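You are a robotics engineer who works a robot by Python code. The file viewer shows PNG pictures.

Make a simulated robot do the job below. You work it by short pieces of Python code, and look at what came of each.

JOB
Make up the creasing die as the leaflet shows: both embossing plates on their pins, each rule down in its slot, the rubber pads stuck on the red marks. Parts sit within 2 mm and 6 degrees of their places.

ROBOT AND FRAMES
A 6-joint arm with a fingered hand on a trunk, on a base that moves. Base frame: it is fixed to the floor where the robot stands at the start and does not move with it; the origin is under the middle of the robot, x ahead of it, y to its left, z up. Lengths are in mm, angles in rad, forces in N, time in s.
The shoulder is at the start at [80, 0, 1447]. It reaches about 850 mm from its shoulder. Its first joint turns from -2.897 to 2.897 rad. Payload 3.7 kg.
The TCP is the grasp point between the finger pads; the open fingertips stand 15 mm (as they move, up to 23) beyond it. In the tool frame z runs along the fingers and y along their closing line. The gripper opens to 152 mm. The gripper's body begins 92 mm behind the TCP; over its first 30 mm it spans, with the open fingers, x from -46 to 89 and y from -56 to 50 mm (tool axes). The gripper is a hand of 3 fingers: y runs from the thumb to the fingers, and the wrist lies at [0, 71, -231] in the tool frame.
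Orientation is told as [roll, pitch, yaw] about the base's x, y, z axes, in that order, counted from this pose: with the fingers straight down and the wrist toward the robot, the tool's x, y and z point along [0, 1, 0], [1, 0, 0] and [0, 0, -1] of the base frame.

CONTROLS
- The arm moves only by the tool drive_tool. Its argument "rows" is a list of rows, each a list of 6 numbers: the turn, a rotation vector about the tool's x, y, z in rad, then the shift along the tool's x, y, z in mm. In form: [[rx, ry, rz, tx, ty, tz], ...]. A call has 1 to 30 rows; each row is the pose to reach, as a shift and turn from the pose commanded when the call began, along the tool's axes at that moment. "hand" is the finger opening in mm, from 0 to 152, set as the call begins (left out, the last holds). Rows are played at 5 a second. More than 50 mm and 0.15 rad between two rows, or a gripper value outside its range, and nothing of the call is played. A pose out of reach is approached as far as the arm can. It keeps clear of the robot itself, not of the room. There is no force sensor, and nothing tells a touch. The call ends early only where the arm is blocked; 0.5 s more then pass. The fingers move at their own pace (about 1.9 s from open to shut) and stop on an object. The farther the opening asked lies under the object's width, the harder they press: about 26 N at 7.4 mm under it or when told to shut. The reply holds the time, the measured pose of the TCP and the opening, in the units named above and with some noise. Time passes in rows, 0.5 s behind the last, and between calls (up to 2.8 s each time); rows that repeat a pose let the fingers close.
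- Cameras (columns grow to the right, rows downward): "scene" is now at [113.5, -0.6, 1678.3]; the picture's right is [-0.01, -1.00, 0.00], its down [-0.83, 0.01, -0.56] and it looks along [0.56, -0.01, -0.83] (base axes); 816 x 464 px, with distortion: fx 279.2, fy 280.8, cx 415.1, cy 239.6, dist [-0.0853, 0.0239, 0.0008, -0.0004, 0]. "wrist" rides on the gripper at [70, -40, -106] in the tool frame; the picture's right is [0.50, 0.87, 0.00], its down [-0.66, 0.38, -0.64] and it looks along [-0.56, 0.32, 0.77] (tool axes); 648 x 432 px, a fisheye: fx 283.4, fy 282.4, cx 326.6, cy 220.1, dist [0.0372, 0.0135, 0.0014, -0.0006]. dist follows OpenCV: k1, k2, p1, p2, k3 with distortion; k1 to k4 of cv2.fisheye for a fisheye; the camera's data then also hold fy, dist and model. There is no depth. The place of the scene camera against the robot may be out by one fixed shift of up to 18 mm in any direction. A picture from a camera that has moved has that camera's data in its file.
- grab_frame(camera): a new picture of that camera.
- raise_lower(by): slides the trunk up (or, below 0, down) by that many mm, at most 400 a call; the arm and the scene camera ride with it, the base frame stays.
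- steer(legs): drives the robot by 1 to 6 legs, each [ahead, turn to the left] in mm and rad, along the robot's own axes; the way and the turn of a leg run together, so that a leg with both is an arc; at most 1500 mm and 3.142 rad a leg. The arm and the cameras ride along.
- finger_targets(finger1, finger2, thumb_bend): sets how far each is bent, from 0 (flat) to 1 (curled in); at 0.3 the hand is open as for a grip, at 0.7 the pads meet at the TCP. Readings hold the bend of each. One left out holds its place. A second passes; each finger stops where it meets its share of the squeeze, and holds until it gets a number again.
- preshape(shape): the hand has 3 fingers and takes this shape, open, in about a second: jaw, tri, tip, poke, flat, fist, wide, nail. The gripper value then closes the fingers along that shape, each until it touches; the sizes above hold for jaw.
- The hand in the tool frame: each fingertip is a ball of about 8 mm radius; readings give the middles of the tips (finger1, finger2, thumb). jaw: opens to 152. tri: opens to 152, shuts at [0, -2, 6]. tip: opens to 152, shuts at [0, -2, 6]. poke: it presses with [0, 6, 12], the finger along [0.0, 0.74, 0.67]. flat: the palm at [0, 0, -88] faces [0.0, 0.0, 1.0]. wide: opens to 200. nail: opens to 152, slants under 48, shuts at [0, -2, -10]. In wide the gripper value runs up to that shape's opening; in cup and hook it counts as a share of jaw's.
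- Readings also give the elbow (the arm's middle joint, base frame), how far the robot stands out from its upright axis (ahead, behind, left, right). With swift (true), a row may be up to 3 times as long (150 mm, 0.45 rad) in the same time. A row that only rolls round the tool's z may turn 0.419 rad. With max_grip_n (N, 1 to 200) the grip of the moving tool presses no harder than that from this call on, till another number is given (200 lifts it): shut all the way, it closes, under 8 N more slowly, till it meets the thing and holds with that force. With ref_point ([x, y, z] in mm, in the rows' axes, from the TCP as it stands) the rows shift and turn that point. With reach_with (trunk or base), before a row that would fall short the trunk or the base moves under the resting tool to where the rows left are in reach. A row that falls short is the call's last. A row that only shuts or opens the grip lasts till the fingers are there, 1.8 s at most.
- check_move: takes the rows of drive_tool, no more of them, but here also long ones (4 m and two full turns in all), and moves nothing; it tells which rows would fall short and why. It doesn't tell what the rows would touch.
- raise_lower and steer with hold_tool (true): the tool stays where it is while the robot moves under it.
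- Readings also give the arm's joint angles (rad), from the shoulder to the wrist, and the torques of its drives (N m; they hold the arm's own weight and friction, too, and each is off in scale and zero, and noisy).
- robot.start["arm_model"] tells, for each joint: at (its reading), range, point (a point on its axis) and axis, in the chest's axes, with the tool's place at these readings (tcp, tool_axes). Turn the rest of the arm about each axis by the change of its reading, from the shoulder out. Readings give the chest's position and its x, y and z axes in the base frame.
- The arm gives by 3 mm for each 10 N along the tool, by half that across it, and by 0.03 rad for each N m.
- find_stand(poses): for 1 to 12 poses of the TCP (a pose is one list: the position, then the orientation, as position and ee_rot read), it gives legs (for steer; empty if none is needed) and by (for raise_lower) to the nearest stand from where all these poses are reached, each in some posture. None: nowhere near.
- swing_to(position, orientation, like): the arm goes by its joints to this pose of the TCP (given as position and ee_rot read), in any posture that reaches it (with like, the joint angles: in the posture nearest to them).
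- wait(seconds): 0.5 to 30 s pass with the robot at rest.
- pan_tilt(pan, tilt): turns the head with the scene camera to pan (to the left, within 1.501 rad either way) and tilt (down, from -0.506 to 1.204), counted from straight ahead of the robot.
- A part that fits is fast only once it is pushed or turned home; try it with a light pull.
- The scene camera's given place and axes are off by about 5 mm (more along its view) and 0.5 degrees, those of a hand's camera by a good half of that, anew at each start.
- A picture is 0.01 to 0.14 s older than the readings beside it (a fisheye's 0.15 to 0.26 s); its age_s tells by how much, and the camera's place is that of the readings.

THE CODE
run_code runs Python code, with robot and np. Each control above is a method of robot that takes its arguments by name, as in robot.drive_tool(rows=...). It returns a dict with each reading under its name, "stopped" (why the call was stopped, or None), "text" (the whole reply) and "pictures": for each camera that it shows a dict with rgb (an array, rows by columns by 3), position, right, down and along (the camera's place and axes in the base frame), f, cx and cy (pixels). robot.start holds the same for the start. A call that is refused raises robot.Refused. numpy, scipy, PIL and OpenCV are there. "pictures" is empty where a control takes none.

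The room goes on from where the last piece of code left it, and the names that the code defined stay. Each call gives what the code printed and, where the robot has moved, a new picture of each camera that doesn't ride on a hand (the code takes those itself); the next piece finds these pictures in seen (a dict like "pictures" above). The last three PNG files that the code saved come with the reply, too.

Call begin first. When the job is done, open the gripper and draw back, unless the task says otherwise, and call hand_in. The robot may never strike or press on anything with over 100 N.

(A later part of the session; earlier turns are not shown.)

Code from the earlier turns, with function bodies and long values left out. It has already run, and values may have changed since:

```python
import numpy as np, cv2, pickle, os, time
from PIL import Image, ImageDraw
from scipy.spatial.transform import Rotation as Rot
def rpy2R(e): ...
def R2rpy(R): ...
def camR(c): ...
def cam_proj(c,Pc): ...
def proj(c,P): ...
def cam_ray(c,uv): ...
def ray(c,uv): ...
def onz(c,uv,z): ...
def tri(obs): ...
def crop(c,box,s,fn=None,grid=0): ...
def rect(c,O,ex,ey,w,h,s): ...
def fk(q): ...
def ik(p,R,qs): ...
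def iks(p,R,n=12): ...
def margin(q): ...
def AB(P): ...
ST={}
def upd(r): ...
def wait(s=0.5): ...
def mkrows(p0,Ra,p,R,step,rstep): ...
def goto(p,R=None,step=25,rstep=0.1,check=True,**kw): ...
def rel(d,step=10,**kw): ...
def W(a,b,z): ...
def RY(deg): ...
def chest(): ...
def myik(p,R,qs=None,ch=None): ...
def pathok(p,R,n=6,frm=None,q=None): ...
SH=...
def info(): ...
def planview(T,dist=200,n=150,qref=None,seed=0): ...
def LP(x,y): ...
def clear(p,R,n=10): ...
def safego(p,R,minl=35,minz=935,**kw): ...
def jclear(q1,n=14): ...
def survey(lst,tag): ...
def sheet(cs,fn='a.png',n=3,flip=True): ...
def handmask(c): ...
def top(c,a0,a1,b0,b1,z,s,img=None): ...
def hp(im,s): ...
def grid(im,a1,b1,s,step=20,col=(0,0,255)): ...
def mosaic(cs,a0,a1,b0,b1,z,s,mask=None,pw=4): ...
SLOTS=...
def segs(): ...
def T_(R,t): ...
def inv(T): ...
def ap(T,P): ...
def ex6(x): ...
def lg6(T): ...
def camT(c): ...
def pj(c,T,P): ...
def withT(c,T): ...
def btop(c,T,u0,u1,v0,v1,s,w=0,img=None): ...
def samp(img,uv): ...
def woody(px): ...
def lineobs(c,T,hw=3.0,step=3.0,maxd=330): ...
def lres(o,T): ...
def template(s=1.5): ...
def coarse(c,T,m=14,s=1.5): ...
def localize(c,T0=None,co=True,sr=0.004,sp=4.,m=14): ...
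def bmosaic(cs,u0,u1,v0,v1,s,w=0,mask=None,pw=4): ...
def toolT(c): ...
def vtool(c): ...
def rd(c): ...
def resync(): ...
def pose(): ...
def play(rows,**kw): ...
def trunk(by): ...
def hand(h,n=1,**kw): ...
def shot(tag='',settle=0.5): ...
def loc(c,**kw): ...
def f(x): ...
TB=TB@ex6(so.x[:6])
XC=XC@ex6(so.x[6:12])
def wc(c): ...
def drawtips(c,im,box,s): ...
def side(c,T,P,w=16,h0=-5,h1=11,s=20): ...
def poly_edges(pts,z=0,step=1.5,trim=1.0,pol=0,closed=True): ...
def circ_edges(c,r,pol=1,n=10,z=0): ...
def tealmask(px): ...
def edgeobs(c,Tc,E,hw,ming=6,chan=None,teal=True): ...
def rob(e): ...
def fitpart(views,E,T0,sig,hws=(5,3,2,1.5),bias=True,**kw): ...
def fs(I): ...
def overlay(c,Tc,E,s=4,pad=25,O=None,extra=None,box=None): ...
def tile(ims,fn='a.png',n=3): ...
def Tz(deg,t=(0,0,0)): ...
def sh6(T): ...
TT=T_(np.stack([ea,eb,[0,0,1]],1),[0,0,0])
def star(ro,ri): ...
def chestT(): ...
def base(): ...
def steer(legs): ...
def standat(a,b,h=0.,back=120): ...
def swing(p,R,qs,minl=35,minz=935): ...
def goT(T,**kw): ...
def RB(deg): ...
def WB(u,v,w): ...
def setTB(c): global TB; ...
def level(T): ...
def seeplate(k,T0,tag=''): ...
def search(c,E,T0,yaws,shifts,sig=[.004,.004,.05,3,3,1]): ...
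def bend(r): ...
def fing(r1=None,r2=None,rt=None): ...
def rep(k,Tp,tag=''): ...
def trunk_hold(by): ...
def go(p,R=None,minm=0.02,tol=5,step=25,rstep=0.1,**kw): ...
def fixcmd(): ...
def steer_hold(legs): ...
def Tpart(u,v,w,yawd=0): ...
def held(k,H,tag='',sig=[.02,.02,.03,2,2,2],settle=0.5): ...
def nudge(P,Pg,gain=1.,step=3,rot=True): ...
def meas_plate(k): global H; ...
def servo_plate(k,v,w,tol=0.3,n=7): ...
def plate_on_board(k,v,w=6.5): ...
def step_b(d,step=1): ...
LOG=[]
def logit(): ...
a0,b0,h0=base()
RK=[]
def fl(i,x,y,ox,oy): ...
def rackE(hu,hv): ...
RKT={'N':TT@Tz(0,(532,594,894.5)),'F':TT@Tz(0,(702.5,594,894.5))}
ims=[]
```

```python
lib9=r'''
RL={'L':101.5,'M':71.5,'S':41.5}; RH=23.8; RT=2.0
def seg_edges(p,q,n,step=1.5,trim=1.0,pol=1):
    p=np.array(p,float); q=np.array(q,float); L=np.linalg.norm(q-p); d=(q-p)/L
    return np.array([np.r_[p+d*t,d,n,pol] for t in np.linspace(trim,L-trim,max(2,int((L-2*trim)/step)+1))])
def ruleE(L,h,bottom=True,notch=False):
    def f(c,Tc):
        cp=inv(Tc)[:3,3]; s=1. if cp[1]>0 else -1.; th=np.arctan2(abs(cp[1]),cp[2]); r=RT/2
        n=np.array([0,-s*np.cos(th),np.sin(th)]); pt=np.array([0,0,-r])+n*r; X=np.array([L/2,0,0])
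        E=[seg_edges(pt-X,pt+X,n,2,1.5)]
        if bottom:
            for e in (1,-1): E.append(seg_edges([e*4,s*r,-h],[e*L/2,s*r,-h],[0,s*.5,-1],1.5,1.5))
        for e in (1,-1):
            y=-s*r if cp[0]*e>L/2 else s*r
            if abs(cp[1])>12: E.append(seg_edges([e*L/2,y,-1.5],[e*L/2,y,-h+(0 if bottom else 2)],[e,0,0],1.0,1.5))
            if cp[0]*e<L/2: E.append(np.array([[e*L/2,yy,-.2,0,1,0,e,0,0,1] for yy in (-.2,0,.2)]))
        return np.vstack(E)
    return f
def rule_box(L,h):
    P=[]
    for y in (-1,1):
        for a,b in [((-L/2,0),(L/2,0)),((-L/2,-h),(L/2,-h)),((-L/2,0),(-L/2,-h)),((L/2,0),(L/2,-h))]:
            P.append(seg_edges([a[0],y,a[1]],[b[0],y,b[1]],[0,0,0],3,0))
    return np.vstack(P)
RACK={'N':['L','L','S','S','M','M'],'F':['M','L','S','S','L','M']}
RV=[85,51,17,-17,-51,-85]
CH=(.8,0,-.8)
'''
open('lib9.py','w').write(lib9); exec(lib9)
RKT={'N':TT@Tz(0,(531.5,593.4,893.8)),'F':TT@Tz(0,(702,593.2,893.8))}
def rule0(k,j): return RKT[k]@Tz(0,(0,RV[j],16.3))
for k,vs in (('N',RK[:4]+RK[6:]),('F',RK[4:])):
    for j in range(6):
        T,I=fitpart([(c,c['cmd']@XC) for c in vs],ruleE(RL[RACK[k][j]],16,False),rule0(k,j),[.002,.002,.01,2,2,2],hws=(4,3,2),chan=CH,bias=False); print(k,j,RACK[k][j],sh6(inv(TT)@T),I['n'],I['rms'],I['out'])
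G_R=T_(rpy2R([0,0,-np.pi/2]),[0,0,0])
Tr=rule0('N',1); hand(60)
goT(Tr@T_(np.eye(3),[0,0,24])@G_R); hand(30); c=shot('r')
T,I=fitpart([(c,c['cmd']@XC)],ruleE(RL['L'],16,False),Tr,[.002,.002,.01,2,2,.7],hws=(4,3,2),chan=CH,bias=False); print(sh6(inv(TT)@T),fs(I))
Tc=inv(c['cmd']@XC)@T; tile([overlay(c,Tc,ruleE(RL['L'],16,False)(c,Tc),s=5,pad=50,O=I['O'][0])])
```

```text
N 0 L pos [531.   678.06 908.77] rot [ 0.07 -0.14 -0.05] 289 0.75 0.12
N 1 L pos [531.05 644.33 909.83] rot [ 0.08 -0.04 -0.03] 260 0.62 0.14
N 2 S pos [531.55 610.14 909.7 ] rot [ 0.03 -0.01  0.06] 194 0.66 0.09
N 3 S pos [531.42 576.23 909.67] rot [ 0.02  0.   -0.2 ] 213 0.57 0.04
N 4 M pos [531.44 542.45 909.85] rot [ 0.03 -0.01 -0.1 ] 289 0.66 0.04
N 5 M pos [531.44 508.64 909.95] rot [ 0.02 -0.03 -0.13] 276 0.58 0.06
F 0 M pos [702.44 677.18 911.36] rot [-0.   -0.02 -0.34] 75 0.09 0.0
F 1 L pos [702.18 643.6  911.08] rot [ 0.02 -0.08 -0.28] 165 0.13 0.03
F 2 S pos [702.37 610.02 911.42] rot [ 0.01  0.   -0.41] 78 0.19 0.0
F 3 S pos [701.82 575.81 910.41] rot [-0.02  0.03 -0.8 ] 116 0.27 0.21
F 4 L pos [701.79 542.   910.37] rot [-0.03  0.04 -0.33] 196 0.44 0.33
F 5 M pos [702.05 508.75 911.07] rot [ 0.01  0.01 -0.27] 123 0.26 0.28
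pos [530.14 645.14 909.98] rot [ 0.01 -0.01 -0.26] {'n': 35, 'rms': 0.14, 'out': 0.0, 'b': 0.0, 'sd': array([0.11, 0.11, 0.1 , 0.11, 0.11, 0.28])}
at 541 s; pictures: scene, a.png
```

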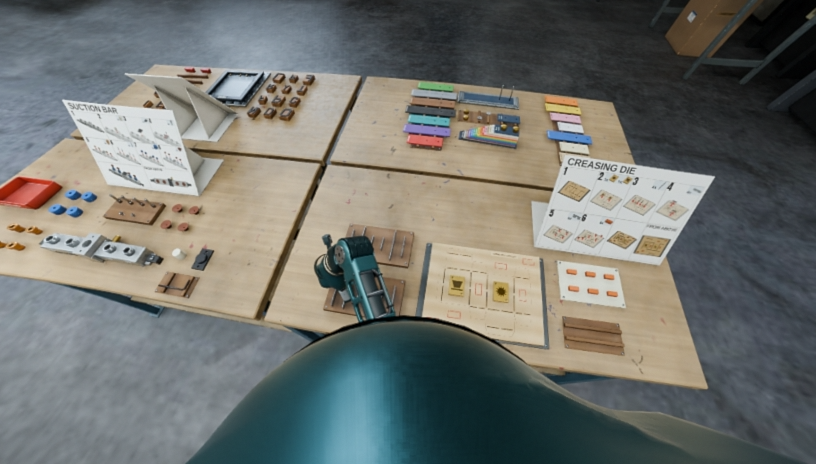

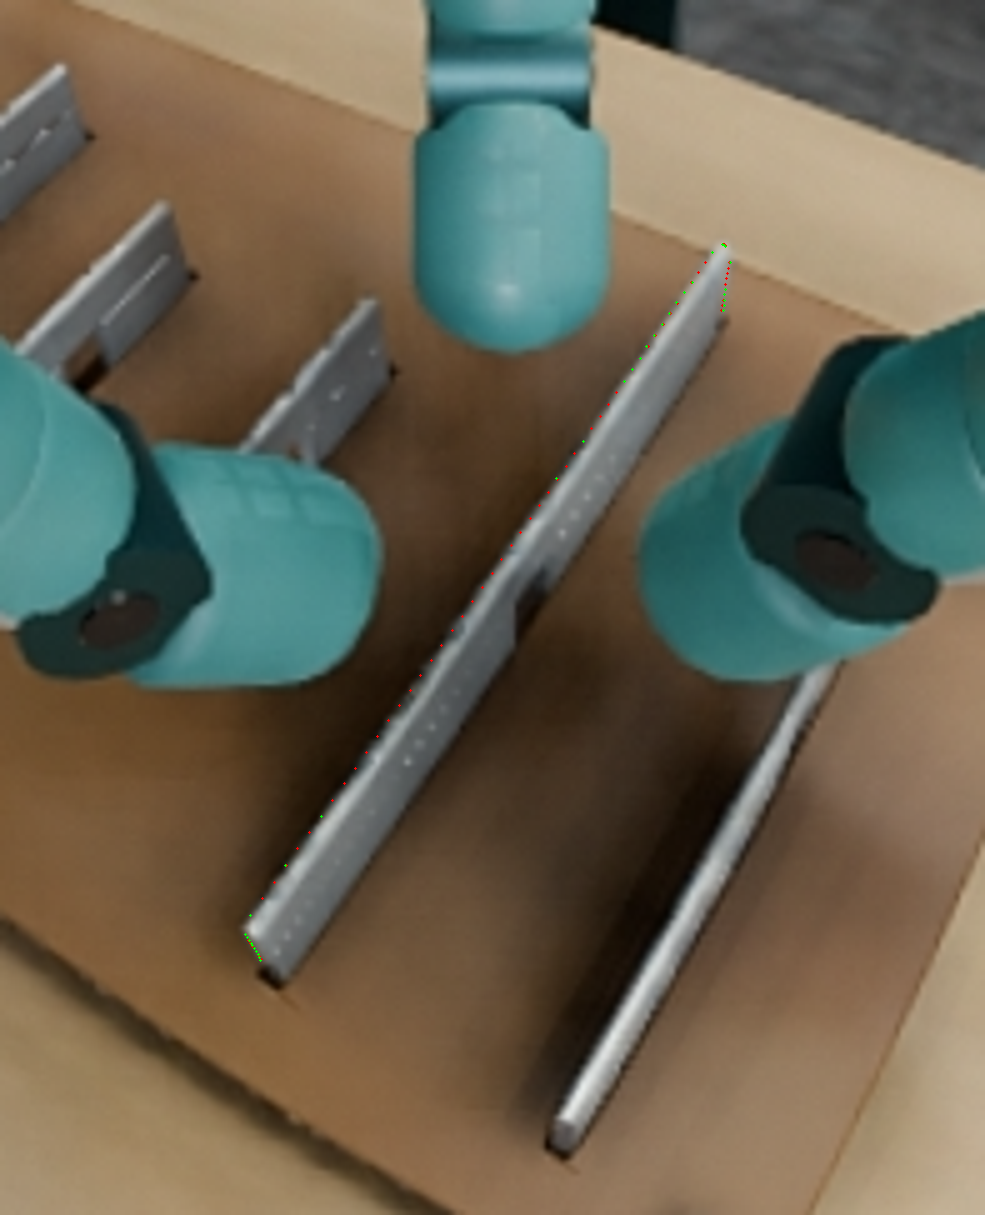

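```python
def tealmask(px): return (px[...,1]>px[...,0]*1.22+6)&(px[...,2]>px[...,0]+2)
def seerule(L,T0,tag='r',sig=[.002,.002,.01,2,2,.7],hws=(4,3,2)):
    c=shot(tag); T,I=fitpart([(c,c['cmd']@XC)],ruleE(L,16,False),T0,sig,hws=hws,chan=CH,bias=False)
    P=inv(T)@c['cmd']; print(c['i'],tag,sh6(inv(TT)@T),'| tool in rule',sh6(P),I['n'],I['rms'],'tips',np.round(ap(P,c['st']['fingertips']),1).tolist()); return c,T,I
def showrule(c,Tc,L,h,I=None,s=5,pad=30,extra=None):
    return overlay(c,Tc,ruleE(L,h,h>16)(c,Tc),s=s,pad=pad,O=I['O'][0] if I else None,extra=extra)
def GR(y,z): return T_(rpy2R([0,0,-np.pi/2]),[0,-y,z])   # tool y = -rule y ; TCP is y beyond the rule
L=RL['L']; hand(20,max_grip_n=16)
goT(level(T)@GR(4.5,17),step=5); c,T,I=seerule(L,Tr)
goT(level(T)@GR(4,2.5),step=4); c,T,I=seerule(L,level(T))
ims=[showrule(c,inv(c['cmd']@XC)@T,L,16,I,4)]
print(ST['fingertips'])
e=(inv(T)@c['cmd'])[1,3]+3
if abs(e)>0.6: goT(level(T)@GR(3,2.5),step=2)
hand(0); wait(0.5); c,T,I=seerule(L,level(T),sig=[.03,.002,.01,2,2,.7]); print(ST['fingertips'],ST['grip_width'],ST['bend'])
ims.append(showrule(c,inv(c['cmd']@XC)@T,L,16,I,4)); tile(ims)
```

```text
206 r pos [530.41 644.47 910.1 ] rot [ 0.01 -0.   -0.09] | tool in rule pos [-0.28 -3.83 16.88] rot [179.99   0.    -0.17] 66 0.2 tips [[15.3, -13.5, 11.1], [-16.7, -12.1, 11.4], [-0.5, 15.3, 11.1]]
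207 r pos [531.43 644.34 909.53] rot [ 0.01 -0.02 -0.35] | tool in rule pos [-1.   -3.87  3.08] rot [179.99   0.02   0.26] 50 0.17 tips [[14.6, -13.4, -2.7], [-17.4, -12.2, -2.4], [-1.4, 15.2, -2.7]]
[[15.6, 9.6, 5.8], [-16.4, 8.3, 5.5], [-0.3, -19.1, 5.8]]
208 r pos [532.2  645.07 911.2 ] rot [-1.13  0.05 -0.21] | tool in rule pos [-0.78 -3.75  0.75] rot [-178.87   -0.05   -0.14] 46 0.09 tips [[4.7, -7.3, -3.5], [-6.6, -7.4, -4.7], [-1.0, 6.2, -5.7]]
[[5.5, 3.6, 4.2], [-5.8, 3.8, 5.4], [-0.3, -9.8, 6.6]] 0.7 [0.71, 0.71, 0.7]
at 548 s; pictures: scene, a.png
```

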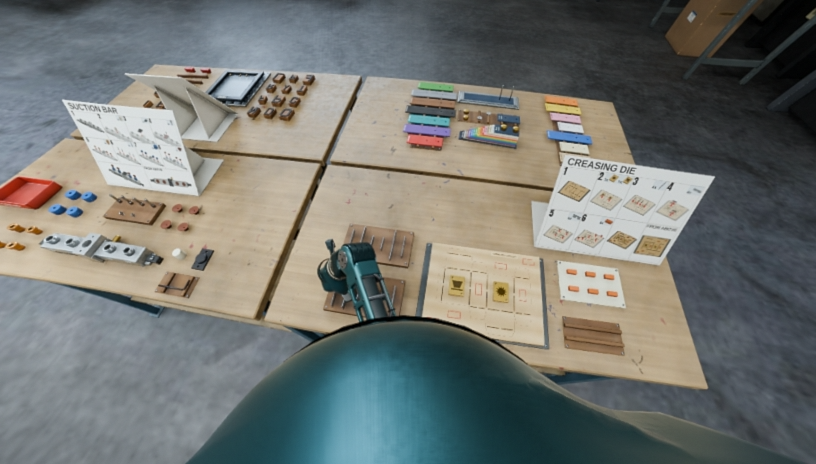

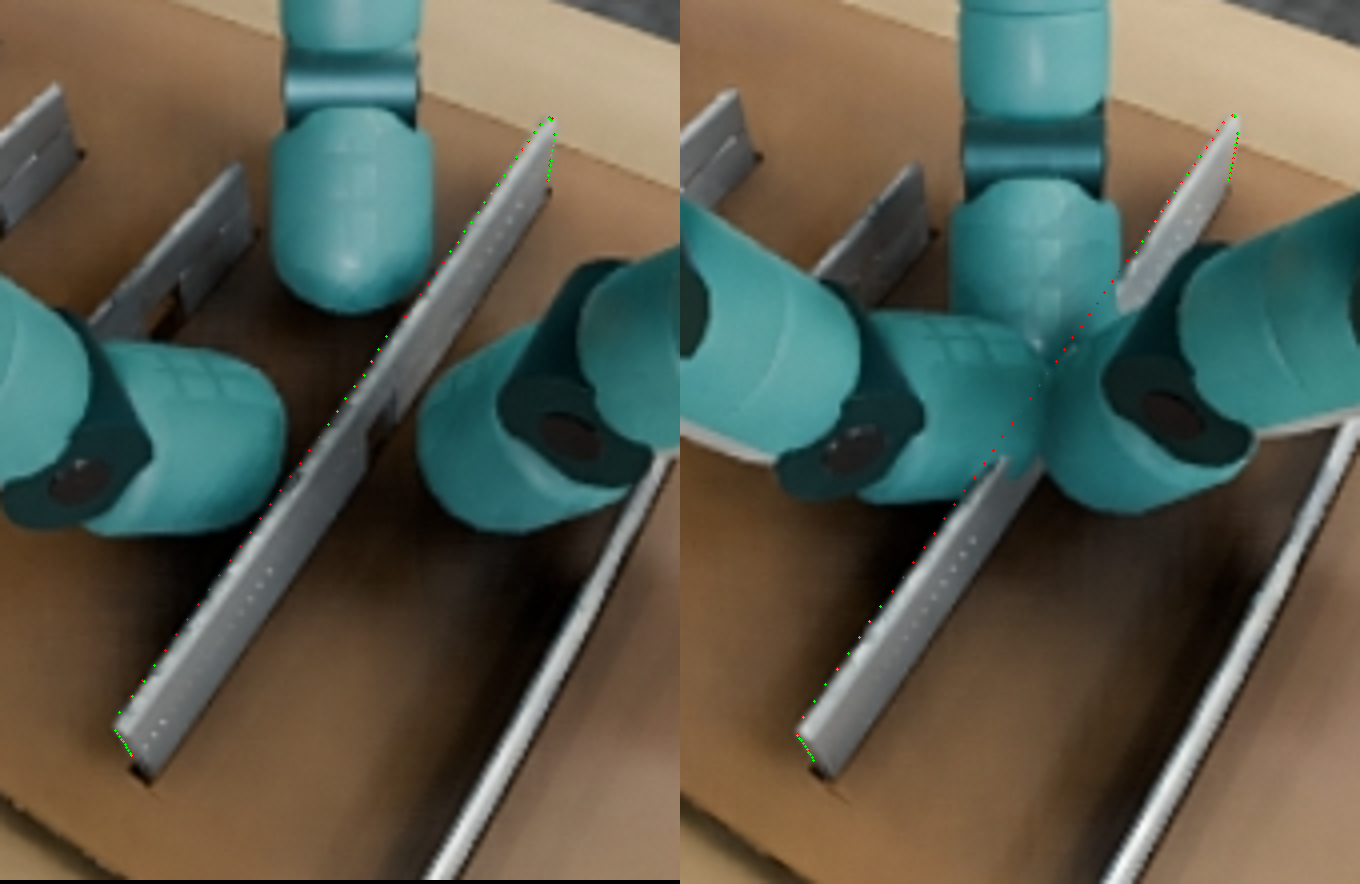

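```python
H=inv(c['cmd'])@T; print(sh6(H))
def heldrule(L,H,tag='hr',sig=[.1,.01,.03,2,2,1.],hws=(5,3,2,1.5),c=None,chan=CH):
    if c is None: c=shot(tag)
    H2,I=fitpart([(c,XC)],ruleE(L,RH),H,sig,hws=hws,chan=chan,bias=False); return c,H2,I
rel([0,0,5],step=1.5); c=shot('pull'); print(ST['fingertips'],ST['joint torques']); ims=[showrule(c,inv(XC)@H,L,RH,None,4)]
rel([0,0,9],step=1.5); c,H,I=heldrule(L,H); print(sh6(H),fs(I),ST['fingertips'],ST['joint torques']); ims.append(showrule(c,inv(XC)@H,L,RH,I,4))
tile(ims)
```

```text
pos [ 0.77 -3.73  0.83] rot [178.87  -0.05  -0.14]
[[5.5, 3.6, 4.2], [-5.8, 3.8, 5.4], [-0.3, -9.8, 6.6]] [-0.51, 8.16, 0.59, 5.34, 0.42, 0.19, -0.12]
pos [ 0.79 -3.11  2.73] rot [-177.09    0.63   -0.15] {'n': 83, 'rms': 0.16, 'out': 0.01, 'b': -0.0, 'sd': array([0.17, 0.25, 0.1 , 0.06, 0.13, 0.4 ])} [[5.5, 3.6, 4.2], [-5.8, 3.8, 5.4], [-0.3, -9.8, 6.6]] [-0.53, 8.31, 0.66, 5.2, 0.42, 0.19, -0.12]
at 552 s; pictures: scene, a.png
```

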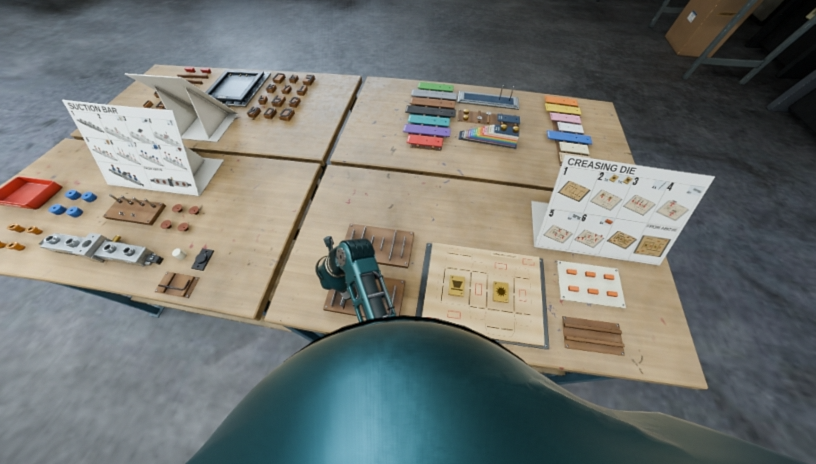

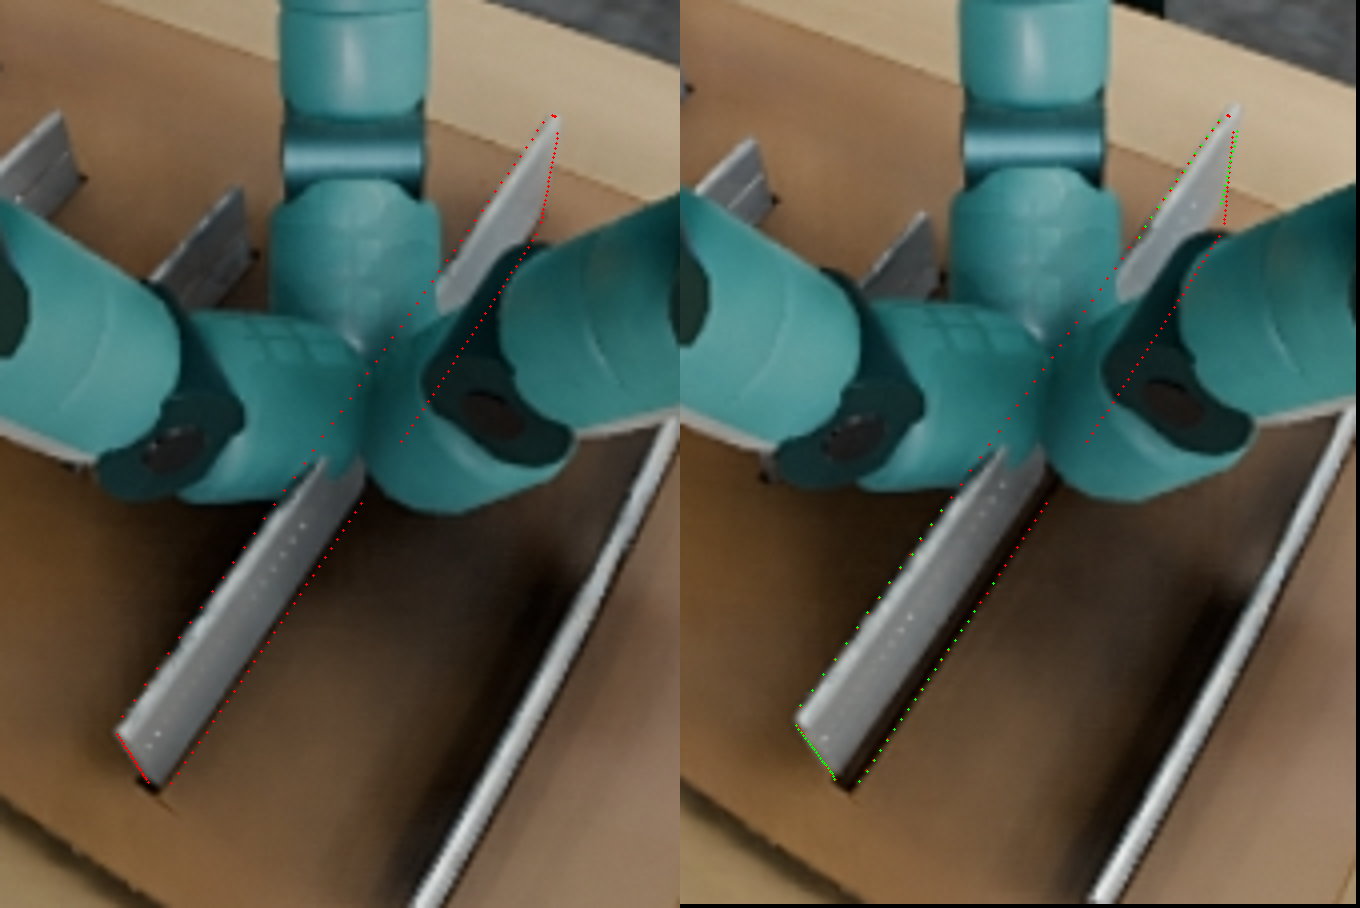

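```python
rel([0,0,24],step=5); go(WB(-10,138,52),RB(-90),step=15)
c=shot('hr'); loc(c); print(c['fit'],sh6(vtool(c)))
H0=T_(Rot.from_euler('xyz',[180,0,-.15],degrees=True).as_matrix(),[.8,-3.5,2.3])
ims=[crop(c,(265,85,410,290),6).transpose(Image.ROTATE_180)]
for y in (-3.5,):
    cc=withT(c,XC); im=Image.fromarray(rect(cc,[-60,y-1,-6],[1,0,0],[0,0,1],120,36,12)); d=ImageDraw.Draw(im)
    for z in range(-4,30,2): d.line([0,(z+6)*12,40,(z+6)*12],fill=(0,255,0)); d.text((0,(z+6)*12-5),str(z),fill=(0,0,255))
    for x in range(-60,60,10): d.line([(x+60)*12,0,(x+60)*12,20],fill=(0,255,0))
    im.save('b.png')
tile(ims)
```

```text
(306, 0.07, 0.0) pos [ -9.63 138.13  51.01] rot [179.67   0.     0.09]
at 558 s; pictures: scene, b.png, a.png
```

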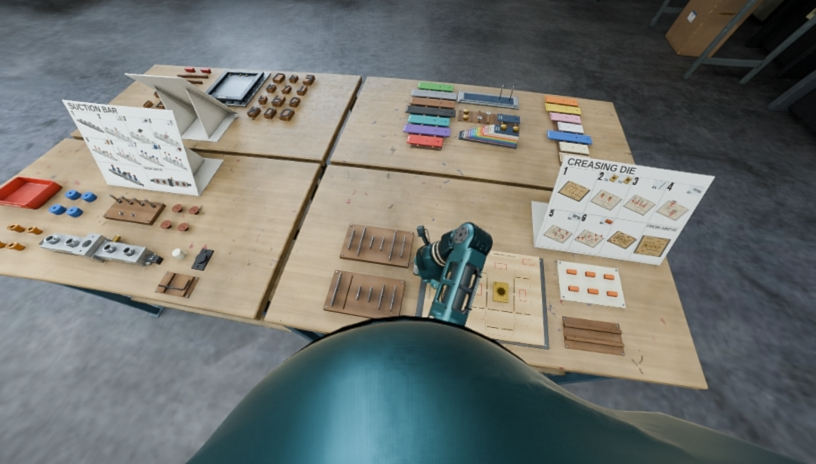

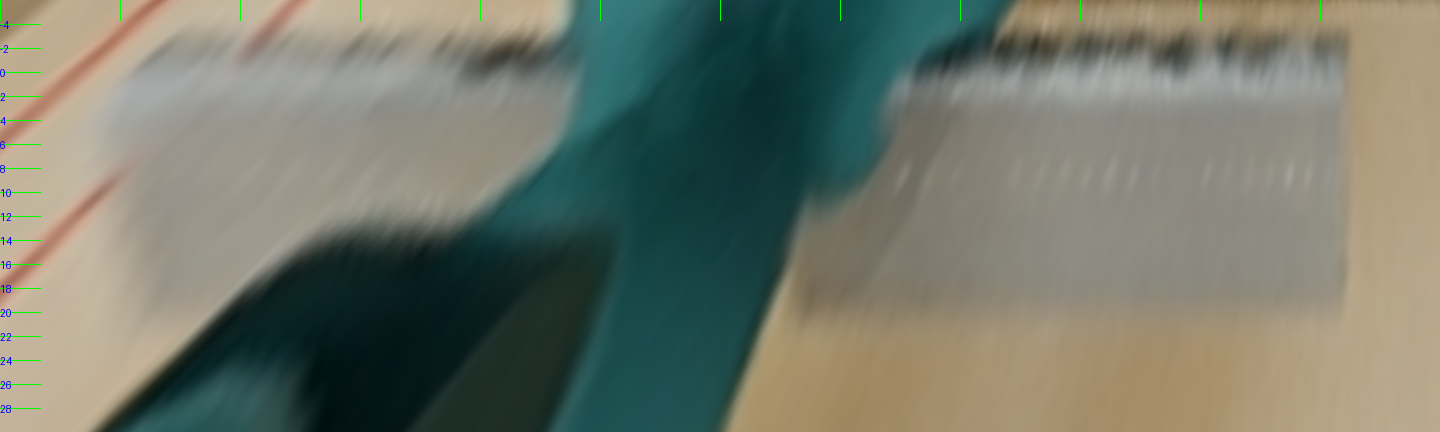

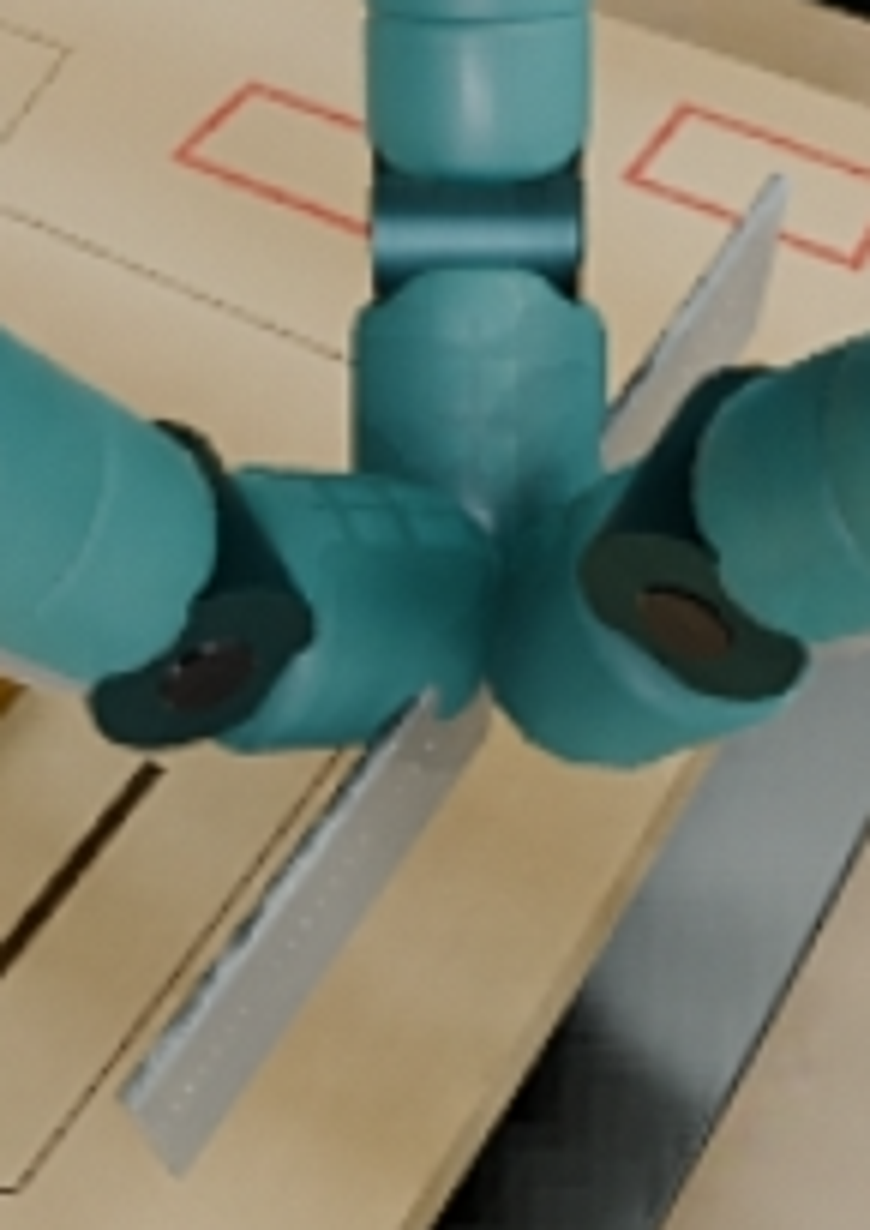

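```python
setTB(c)
go(WB(-10,133,29),RB(-90),step=8)
TL=[]
for i in range(12):
    c=shot('touch'); loc(c); V=vtool(c); cw=(inv(TB)@c['cmd'])[2,3]
    o=edgeobs(c,inv(XC),seg_edges([14,-4.5,20],[48,-4.5,20],[0,-.5,1]),4,chan=CH); o2=edgeobs(c,inv(XC),seg_edges([20,-4.5,-2.5],[48,-4.5,-2.5],[0,.5,-1]),4,chan=CH)
    print(c['i'],'cmd w %.2f'%cw,sh6(V),'edges',np.round([np.median(o['off']),np.median(o2['off'])],2),np.array(c['st']['joint torques'])[[1,3]]); TL.append(c)
    if V[2,3]-cw>(vtool(TL[0])[2,3]-29)+1.6: break
    step_b([0,0,-1.0])
tile([crop(cc,(265,85,410,290),4).transpose(Image.ROTATE_180) for cc in (TL[0],TL[-3],TL[-1])])
step_b([0,0,8],step=2)
```

```text
212 cmd w 29.00 pos [-10.85 131.83  29.7 ] rot [179.68  -0.01   0.09] edges [0.3  0.32] [8.51 5.05]
213 cmd w 28.00 pos [-10.66 131.83  27.95] rot [179.68  -0.02   0.08] edges [0.3  0.26] [8.42 5.01]
214 cmd w 27.00 pos [-10.69 131.83  27.95] rot [179.69  -0.01   0.08] edges [0.33 0.27] [8.55 4.83]
215 cmd w 26.00 pos [-10.64 131.79  26.7 ] rot [179.68  -0.     0.08] edges [0.3  0.43] [8.46 4.97]
216 cmd w 25.00 pos [-10.58 131.78  25.6 ] rot [179.68  -0.02   0.08] edges [0.47 0.49] [8.39 4.99]
217 cmd w 24.00 pos [ -9.57 131.87  24.88] rot [179.7   -0.07   0.09] edges [0.4  0.82] [7.65 4.58]
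218 cmd w 23.00 pos [ -9.6  131.86  24.76] rot [179.71  -0.08   0.08] edges [0.36 0.86] [7.65 4.19]
219 cmd w 22.00 pos [ -9.77 131.77  24.53] rot [179.72  -0.18   0.09] edges [0.4  1.02] [6.55 3.54]
at 567 s; pictures: scene, a.png
```

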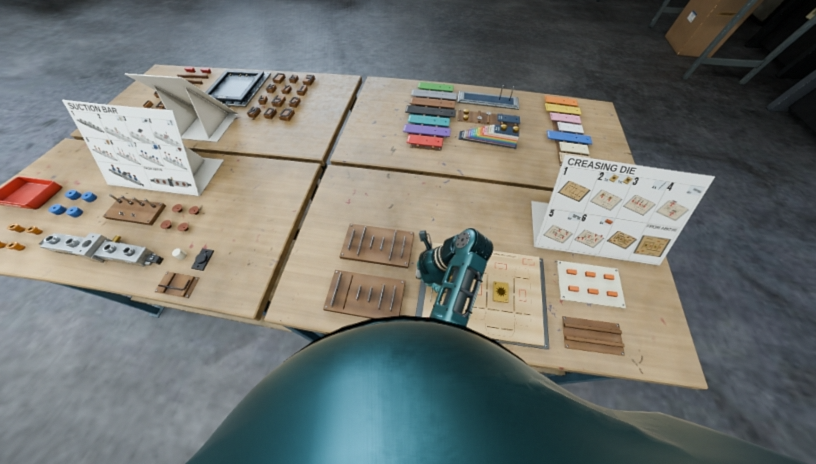

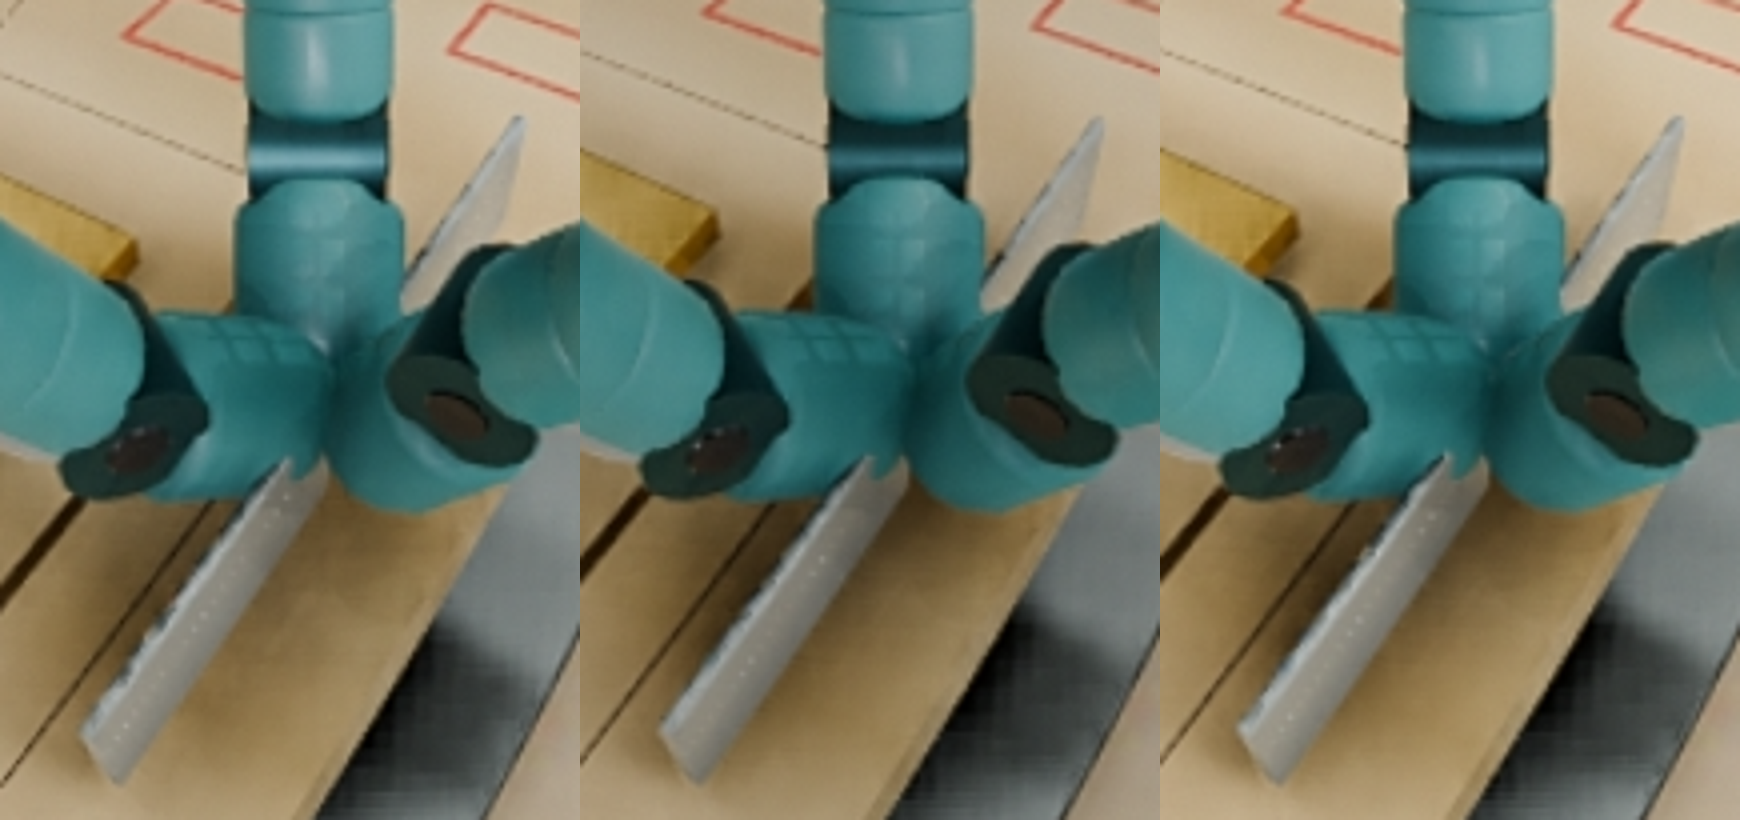

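```python
def ruleE(L,h,bottom=True,notch=False,org=0):
    def f(c,Tc):
        cp=inv(Tc)[:3,3]-[0,0,org]; s=1. if cp[1]>0 else -1.; th=np.arctan2(abs(cp[1]),cp[2]); r=RT/2
        n=np.array([0,-s*np.cos(th),np.sin(th)]); pt=np.array([0,0,-r])+n*r; X=np.array([L/2,0,0])
        E=[seg_edges(pt-X,pt+X,n,2,1.5)]
        if bottom:
            for e in (1,-1): E.append(seg_edges([e*4,s*r,-h],[e*L/2,s*r,-h],[0,s*.5,-1],1.0,1.5))
        for e in (1,-1):
            y=-s*r if cp[0]*e>L/2 else s*r
            if abs(cp[1])>12: E.append(seg_edges([e*L/2,y,-1.5],[e*L/2,y,-h+(0 if bottom else 2)],[e,0,0],1.5,1.5))
            if cp[0]*e<L/2: E.append(np.array([[e*L/2,yy,-.2,0,1,0,e,0,0,1] for yy in (-.2,0,.2)]))
        E=np.vstack(E); E[:,2]+=org
        return E
    return f
def eul(r,t): return T_(Rot.from_euler('xyz',r,degrees=True).as_matrix(),t)
def fitheld(cs,L,H0,sig=[.1,.004,.03,2,2,.15],hws=(5,3,2,1.5),chan=CH):
    return fitpart([(c,XC) for c in cs],ruleE(L,RH,org=RH),H0,sig,hws=hws,chan=chan,bias=False)
c=shot('hr'); loc(c)
Hb=eul([180,0,0],[.8,-2.3,25.0])   # rule's bottom centre in the tool
for cc in TL[:6]+[c]:
    H,I=fitheld([cc],L,Hb); print(cc['i'],sh6(H),fs(I))
H,I=fitheld([c],L,Hb,sig=[.1,.03,.03,2,2,3]); print('free',sh6(H),fs(I))
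H,I=fitheld([c],L,Hb)
def showheld(c,H,L,I=None,s=6,pad=14,extra=None): Tc=inv(XC)@H; return overlay(c,Tc,ruleE(L,RH,org=RH)(c,Tc),s=s,pad=pad,O=I['O'][0] if I else None,extra=extra)
tile([showheld(c,H,L,I,7)])
```

```text
212 pos [ 0.43 -2.33 24.87] rot [176.16  -0.54   0.35] {'n': 104, 'rms': 0.09, 'out': 0.0, 'b': 0.0, 'sd': array([0.1 , 0.15, 0.05, 0.07, 0.04, 0.13])}
213 pos [ 0.36 -2.32 24.91] rot [176.22  -0.49   0.34] {'n': 104, 'rms': 0.11, 'out': 0.0, 'b': 0.0, 'sd': array([0.1 , 0.15, 0.05, 0.07, 0.04, 0.13])}
214 pos [ 0.4  -2.32 24.91] rot [176.21  -0.55   0.33] {'n': 105, 'rms': 0.12, 'out': 0.0, 'b': 0.0, 'sd': array([0.1 , 0.15, 0.05, 0.07, 0.04, 0.13])}
215 pos [ 0.33 -2.3  24.94] rot [176.23  -0.49   0.32] {'n': 101, 'rms': 0.11, 'out': 0.0, 'b': 0.0, 'sd': array([0.1 , 0.15, 0.05, 0.07, 0.04, 0.13])}
216 pos [ 0.38 -2.33 25.02] rot [176.51  -0.31   0.2 ] {'n': 104, 'rms': 0.1, 'out': 0.0, 'b': -0.0, 'sd': array([0.1 , 0.15, 0.05, 0.07, 0.04, 0.13])}
217 pos [ 0.46 -2.32 25.09] rot [176.69   0.19   0.18] {'n': 99, 'rms': 0.11, 'out': 0.0, 'b': -0.0, 'sd': array([0.1 , 0.15, 0.05, 0.07, 0.04, 0.13])}
220 pos [ 0.44 -2.3  25.08] rot [176.59  -0.04   0.12] {'n': 104, 'rms': 0.09, 'out': 0.0, 'b': -0.0, 'sd': array([0.1 , 0.15, 0.05, 0.07, 0.04, 0.13])}
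free pos [ 0.16 -2.11 25.76] rot [176.71  -0.63   0.32] {'n': 104, 'rms': 0.08, 'out': 0.0, 'b': -0.0, 'sd': array([0.12, 0.34, 0.1 , 0.15, 0.1 , 0.35])}
at 568 s; pictures: scene, a.png
```

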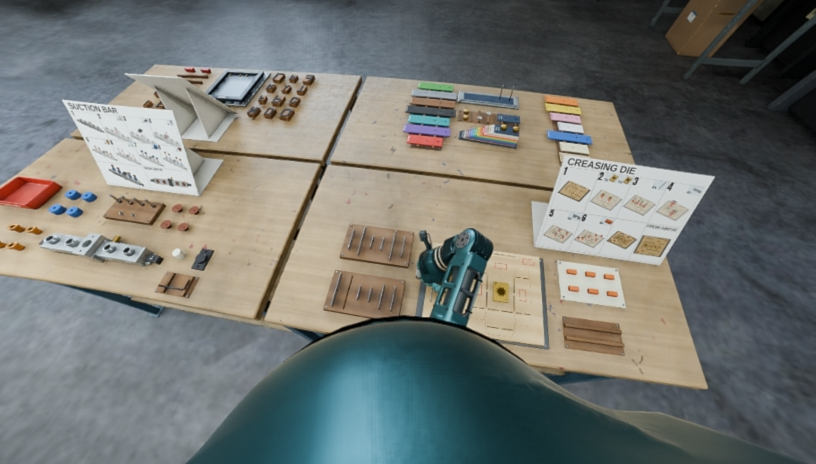

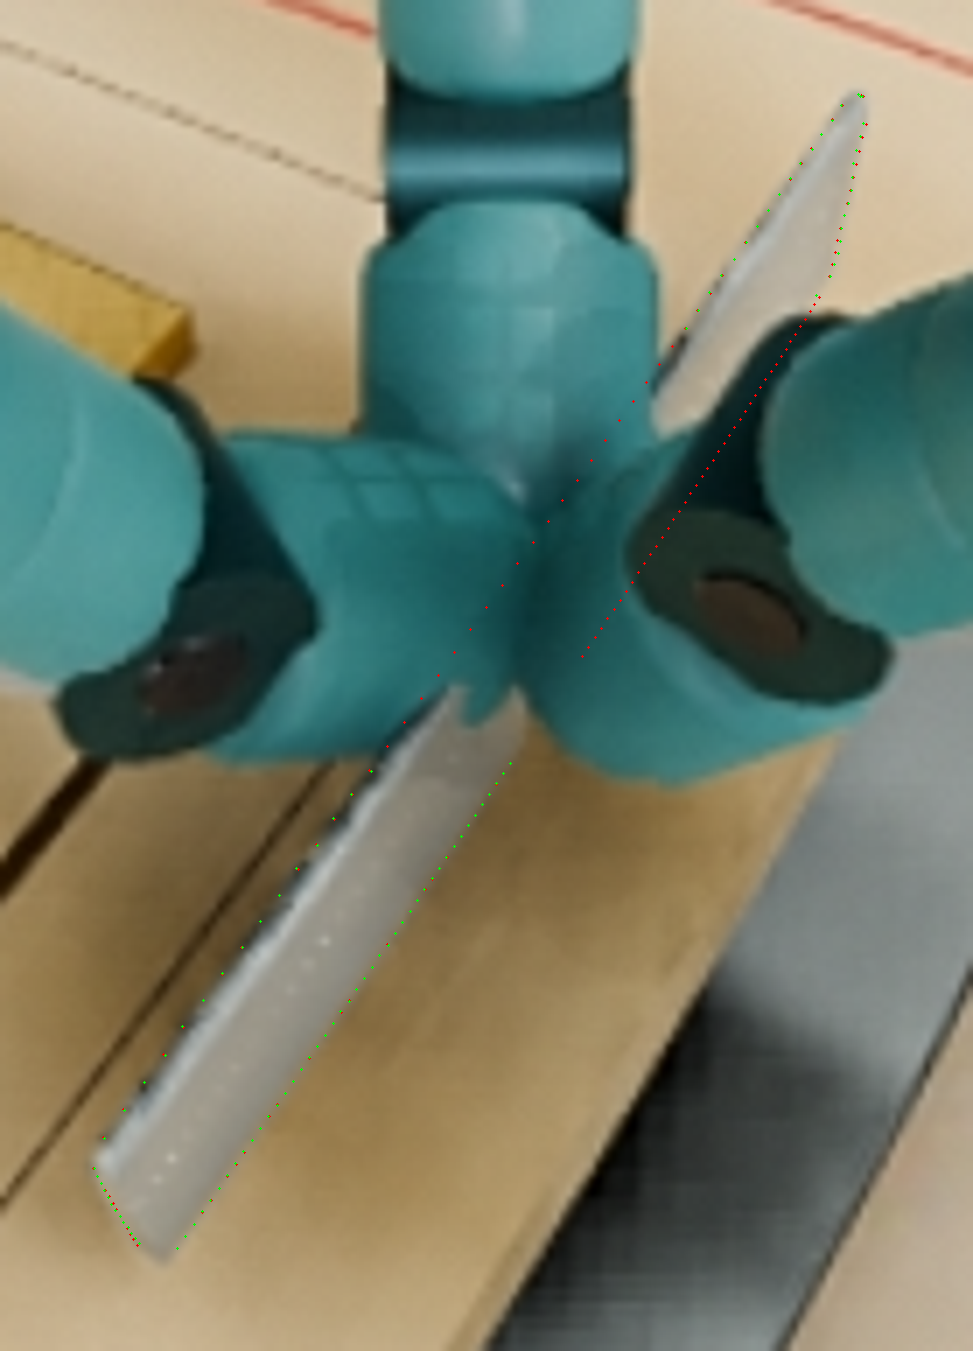

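```python
for cc in LOG[:24]+TL[:6]:
    V=TB@vtool(cc); print(cc['i'],np.round(cc['cmd'][:3,3],2),np.round(V[:3,3],2),np.round(V[:3,3]-np.round(cc['cmd'][:3,3]),2),np.round(np.degrees(R2rpy(cc['cmd'][:3,:3])),2),np.round(np.degrees(R2rpy(V[:3,:3])),2),cc['st']['position'])
```

```text
166 [609.35 -29.82 938.9 ] [608.25 -28.99 940.37] [-0.75  1.01  1.37] [  0.04   0.08 167.52] [  0.24  -0.05 167.16] [610.0, -28.6, 940.0]
167 [609.58 -29.92 938.9 ] [609.16 -28.28 940.22] [-0.84  1.72  1.22] [  0.04   0.08 167.52] [  0.24  -0.06 167.16] [609.7, -28.6, 938.9]
168 [609.81 -30.01 938.9 ] [608.48 -29.15 940.15] [-1.52  0.85  1.15] [  0.04   0.08 167.52] [  0.23  -0.06 167.15] [609.7, -28.4, 939.0]
169 [610.04 -30.11 938.9 ] [608.55 -29.1  940.18] [-1.45  0.9   1.18] [  0.04   0.08 167.52] [  0.24  -0.05 167.16] [609.7, -28.4, 939.0]
170 [610.27 -30.2  938.9 ] [609.   -29.45 940.03] [-1.    0.55  1.03] [  0.04   0.08 167.52] [  0.24  -0.04 167.16] [610.2, -28.6, 939.0]
171 [610.5 -30.3 938.9] [609.   -29.47 939.92] [-2.    0.53  0.92] [  0.04   0.08 167.52] [  0.23  -0.06 167.16] [610.2, -28.6, 939.0]
172 [610.73 -30.39 938.9 ] [609.   -29.48 939.95] [-2.    0.52  0.95] [  0.04   0.08 167.52] [  0.23  -0.05 167.16] [610.2, -28.6, 939.0]
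173 [610.96 -30.49 938.9 ] [609.96 -30.3  939.89] [-1.04 -0.3   0.89] [  0.04   0.08 167.52] [  0.23  -0.05 167.16] [609.8, -29.6, 938.9]
174 [611.19 -30.59 938.9 ] [609.83 -30.2  939.82] [-1.17  0.8   0.82] [  0.04   0.08 167.52] [  0.23  -0.06 167.15] [609.8, -29.6, 938.8]
175 [611.29 -30.35 938.9 ] [610.71 -29.47 939.69] [-0.29  0.53  0.69] [  0.04   0.08 167.52] [  0.24  -0.06 167.16] [611.5, -29.0, 938.7]
176 [611.39 -30.12 938.9 ] [610.65 -29.52 939.73] [-0.35  0.48  0.73] [  0.04   0.08 167.52] [  0.23  -0.05 167.16] [611.5, -29.0, 938.7]
177 [611.48 -29.89 938.9 ] [610.64 -29.52 939.72] [-0.36  0.48  0.72] [  0.04   0.08 167.52] [  0.24  -0.05 167.16] [611.5, -29.0, 938.7]
178 [611.58 -29.66 938.9 ] [610.65 -29.52 939.72] [-1.35  0.48  0.72] [  0.04   0.08 167.52] [  0.24  -0.05 167.16] [611.5, -29.0, 938.7]
179 [611.67 -29.43 938.9 ] [610.65 -29.52 939.73] [-1.35 -0.52  0.73] [  0.04   0.08 167.52] [  0.24  -0.05 167.16] [611.5, -29.0, 938.7]
180 [611.77 -29.2  938.9 ] [610.72 -28.05 939.61] [-1.28  0.95  0.61] [  0.04   0.08 167.52] [  0.24  -0.05 167.16] [610.7, -27.5, 939.6]
181 [611.86 -28.97 938.9 ] [610.76 -28.16 939.65] [-1.24  0.84  0.65] [  0.04   0.08 167.52] [  0.24  -0.05 167.16] [610.8, -27.5, 939.7]
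182 [611.96 -28.74 938.9 ] [610.75 -28.15 939.63] [-1.25  0.85  0.63] [  0.04   0.08 167.52] [  0.24  -0.05 167.16] [610.8, -27.5, 939.7]
183 [612.05 -28.51 938.9 ] [610.73 -28.15 939.62] [-1.27  0.85  0.62] [  0.04   0.08 167.52] [  0.23  -0.05 167.15] [610.8, -27.5, 939.7]
184 [612.05 -28.51 938.5 ] [610.74 -28.15 939.62] [-1.26  0.85  1.62] [  0.04   0.08 167.52] [  0.24  -0.05 167.15] [610.8, -27.5, 939.7]
185 [612.06 -28.51 938.1 ] [610.88 -28.21 938.87] [-1.12  0.79  0.87] [  0.04   0.08 167.52] [  0.23  -0.04 167.15] [612.0, -26.4, 936.8]
186 [612.06 -28.51 937.7 ] [610.89 -28.22 938.86] [-1.11  0.78  0.86] [  0.04   0.08 167.52] [  0.24  -0.04 167.15] [612.0, -26.4, 936.7]
187 [612.06 -28.51 937.3 ] [611.03 -28.27 937.69] [-0.97  0.73  0.69] [  0.04   0.08 167.52] [  0.22  -0.05 167.15] [611.7, -27.6, 936.0]
188 [612.06 -28.51 936.9 ] [610.99 -28.28 937.74] [-1.01  0.72  0.74] [  0.04   0.08 167.52] [  0.22  -0.05 167.15] [611.7, -27.6, 936.0]
189 [612.06 -28.51 936.5 ] [610.99 -28.29 937.74] [-1.01  0.71  1.74] [  0.04   0.08 167.52] [  0.22  -0.05 167.15] [611.7, -27.6, 936.0]
212 [691.76 144.8  928.82] [690.53 144.05 929.52] [-1.47 -0.95  0.52] [   0.08   -0.02 -112.57] [   0.1    -0.34 -112.48] [690.9, 144.6, 928.4]
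213 [691.77 144.8  927.82] [690.7  143.97 927.76] [-1.3  -1.03 -0.24] [   0.08   -0.02 -112.57] [   0.1    -0.34 -112.49] [692.2, 143.6, 926.7]
214 [691.77 144.8  926.82] [690.68 143.99 927.77] [-1.32 -1.01  0.77] [   0.08   -0.02 -112.57] [   0.09   -0.33 -112.49] [692.2, 143.6, 926.7]
215 [691.77 144.8  925.82] [690.71 143.93 926.52] [-1.29 -1.07  0.52] [   0.08   -0.02 -112.57] [   0.08   -0.34 -112.49] [692.0, 143.7, 927.1]
216 [691.77 144.8  924.82] [690.76 143.89 925.42] [-1.24 -1.11  0.42] [   0.08   -0.02 -112.57] [   0.1    -0.34 -112.49] [691.3, 143.5, 923.9]
217 [691.77 144.8  923.82] [691.74 143.59 924.7 ] [-0.26 -1.41  0.7 ] [   0.08   -0.02 -112.57] [   0.16   -0.33 -112.48] [692.4, 143.9, 924.8]
at 568 s; pictures: none, as the robot has not moved
```

```python
def slotT(k,w=0,flip=False):
    u,v,o,L_=SLOTS[k]; return Tz((-90 if o else 0)+(180 if flip else 0),(u,v,w))
def mrule(k,tag='',verbose=True):
    c=shot(k+tag)
    if loc(c) is None: raise Exception('lost')
    P=c['T']@inv(XC)@H; E=inv(slotT(k,0,FLIP))@P; a=Rot.from_matrix(E[:3,:3]).as_euler('xyz',degrees=True)
    cw=(inv(TB)@c['cmd']@H)[2,3]
    if verbose: print(c['i'],tag,'along %.2f across %.2f w %.2f (cmd %.2f) lean %.2f pitch %.2f yaw %.2f'%(E[0,3],E[1,3],E[2,3],cw,*a),c['fit'][:2],np.array(c['st']['joint torques'])[[1,3]])
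    return c,P,E,a
def smove(k,d,step=1.5):
    return rel(TB[:3,:3]@slotT(k,0,FLIP)[:3,:3]@np.array(d,float),step=step)
def stilt(k,rdeg):
    p,R=pose(); return goto(p,Rot.from_rotvec(TB[:3,:3]@slotT(k,0,FLIP)[:3,:3]@np.radians(rdeg)).as_matrix()@R)
def trim(k,w,n=10,ta=0.35,tc=0.15):
    for i in range(n):
        c,P,E,a=mrule(k,'trim'); e=-E[:3,3]+[0,0,w]
        if abs(e[0])<ta and abs(e[1])<tc and abs(e[2])<0.75 and abs(a[2])<0.3: return c,P,E,a
        r=np.zeros(3); d=np.zeros(3)
        if abs(a[2])>=0.3: r[2]=-np.sign(a[2])*max(0.4,abs(a[2]))
        if abs(e[2])>=0.75: d[2]=e[2]
        if abs(e[1])>=tc:
            t=np.round(e[1]/0.218)*0.5
            if abs(a[0]+t)<1.6: r[0]=t
            else: r[0]=-np.round(a[0]/0.5)*0.5; d[1]=(e[1]-r[0]*0.436)*0.85
        if abs(e[0])>=ta:
            t=-np.sign(e[0])*0.5
            if abs(e[0])<0.56 and abs(a[1]+t)<0.8: r[1]=t
            else: d[0]=e[0]*0.85
        Rs=TB[:3,:3]@slotT(k,0,FLIP)[:3,:3]; p,R=pose()
        goto(p+Rs@d,Rot.from_rotvec(Rs@np.radians(r)).as_matrix()@R,step=2)
    return mrule(k,'trim end')
FLIP=False; K='L1'
Tt=TB@slotT(K,9)@inv(H); print(myik(Tt[:3,3],Tt[:3,:3]))
goT(Tt,step=8); c,P,E,a=mrule(K); nudge(P,slotT(K,4)); c,P,E,a=trim(K,1.2)
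tile([showheld(c,H,L,None,7)])
```

```text
(array([ 0.7  ,  0.193,  0.   ,  1.563,  0.766, -1.943,  1.44 ]), np.float64(2.309532826105734e-13), np.float64(0.06367697379586335))
221  along -1.15 across -1.46 w 10.12 (cmd 9.00) lean -0.25 pitch 0.01 yaw -0.07 (335, 0.09) [9.31 4.94]
222 trim along -0.14 across 0.46 w 3.80 (cmd 2.88) lean 0.23 pitch 0.07 yaw -0.06 (309, 0.1) [9.04 4.9 ]
223 trim along -0.29 across 0.24 w 0.69 (cmd 0.22) lean -0.59 pitch -0.01 yaw -0.06 (301, 0.1) [9.51 4.92]
224 trim along -0.02 across 0.07 w 1.08 (cmd 0.19) lean -1.09 pitch -0.08 yaw -0.07 (310, 0.1) [9.71 4.82]
at 573 s; pictures: scene, a.png
```

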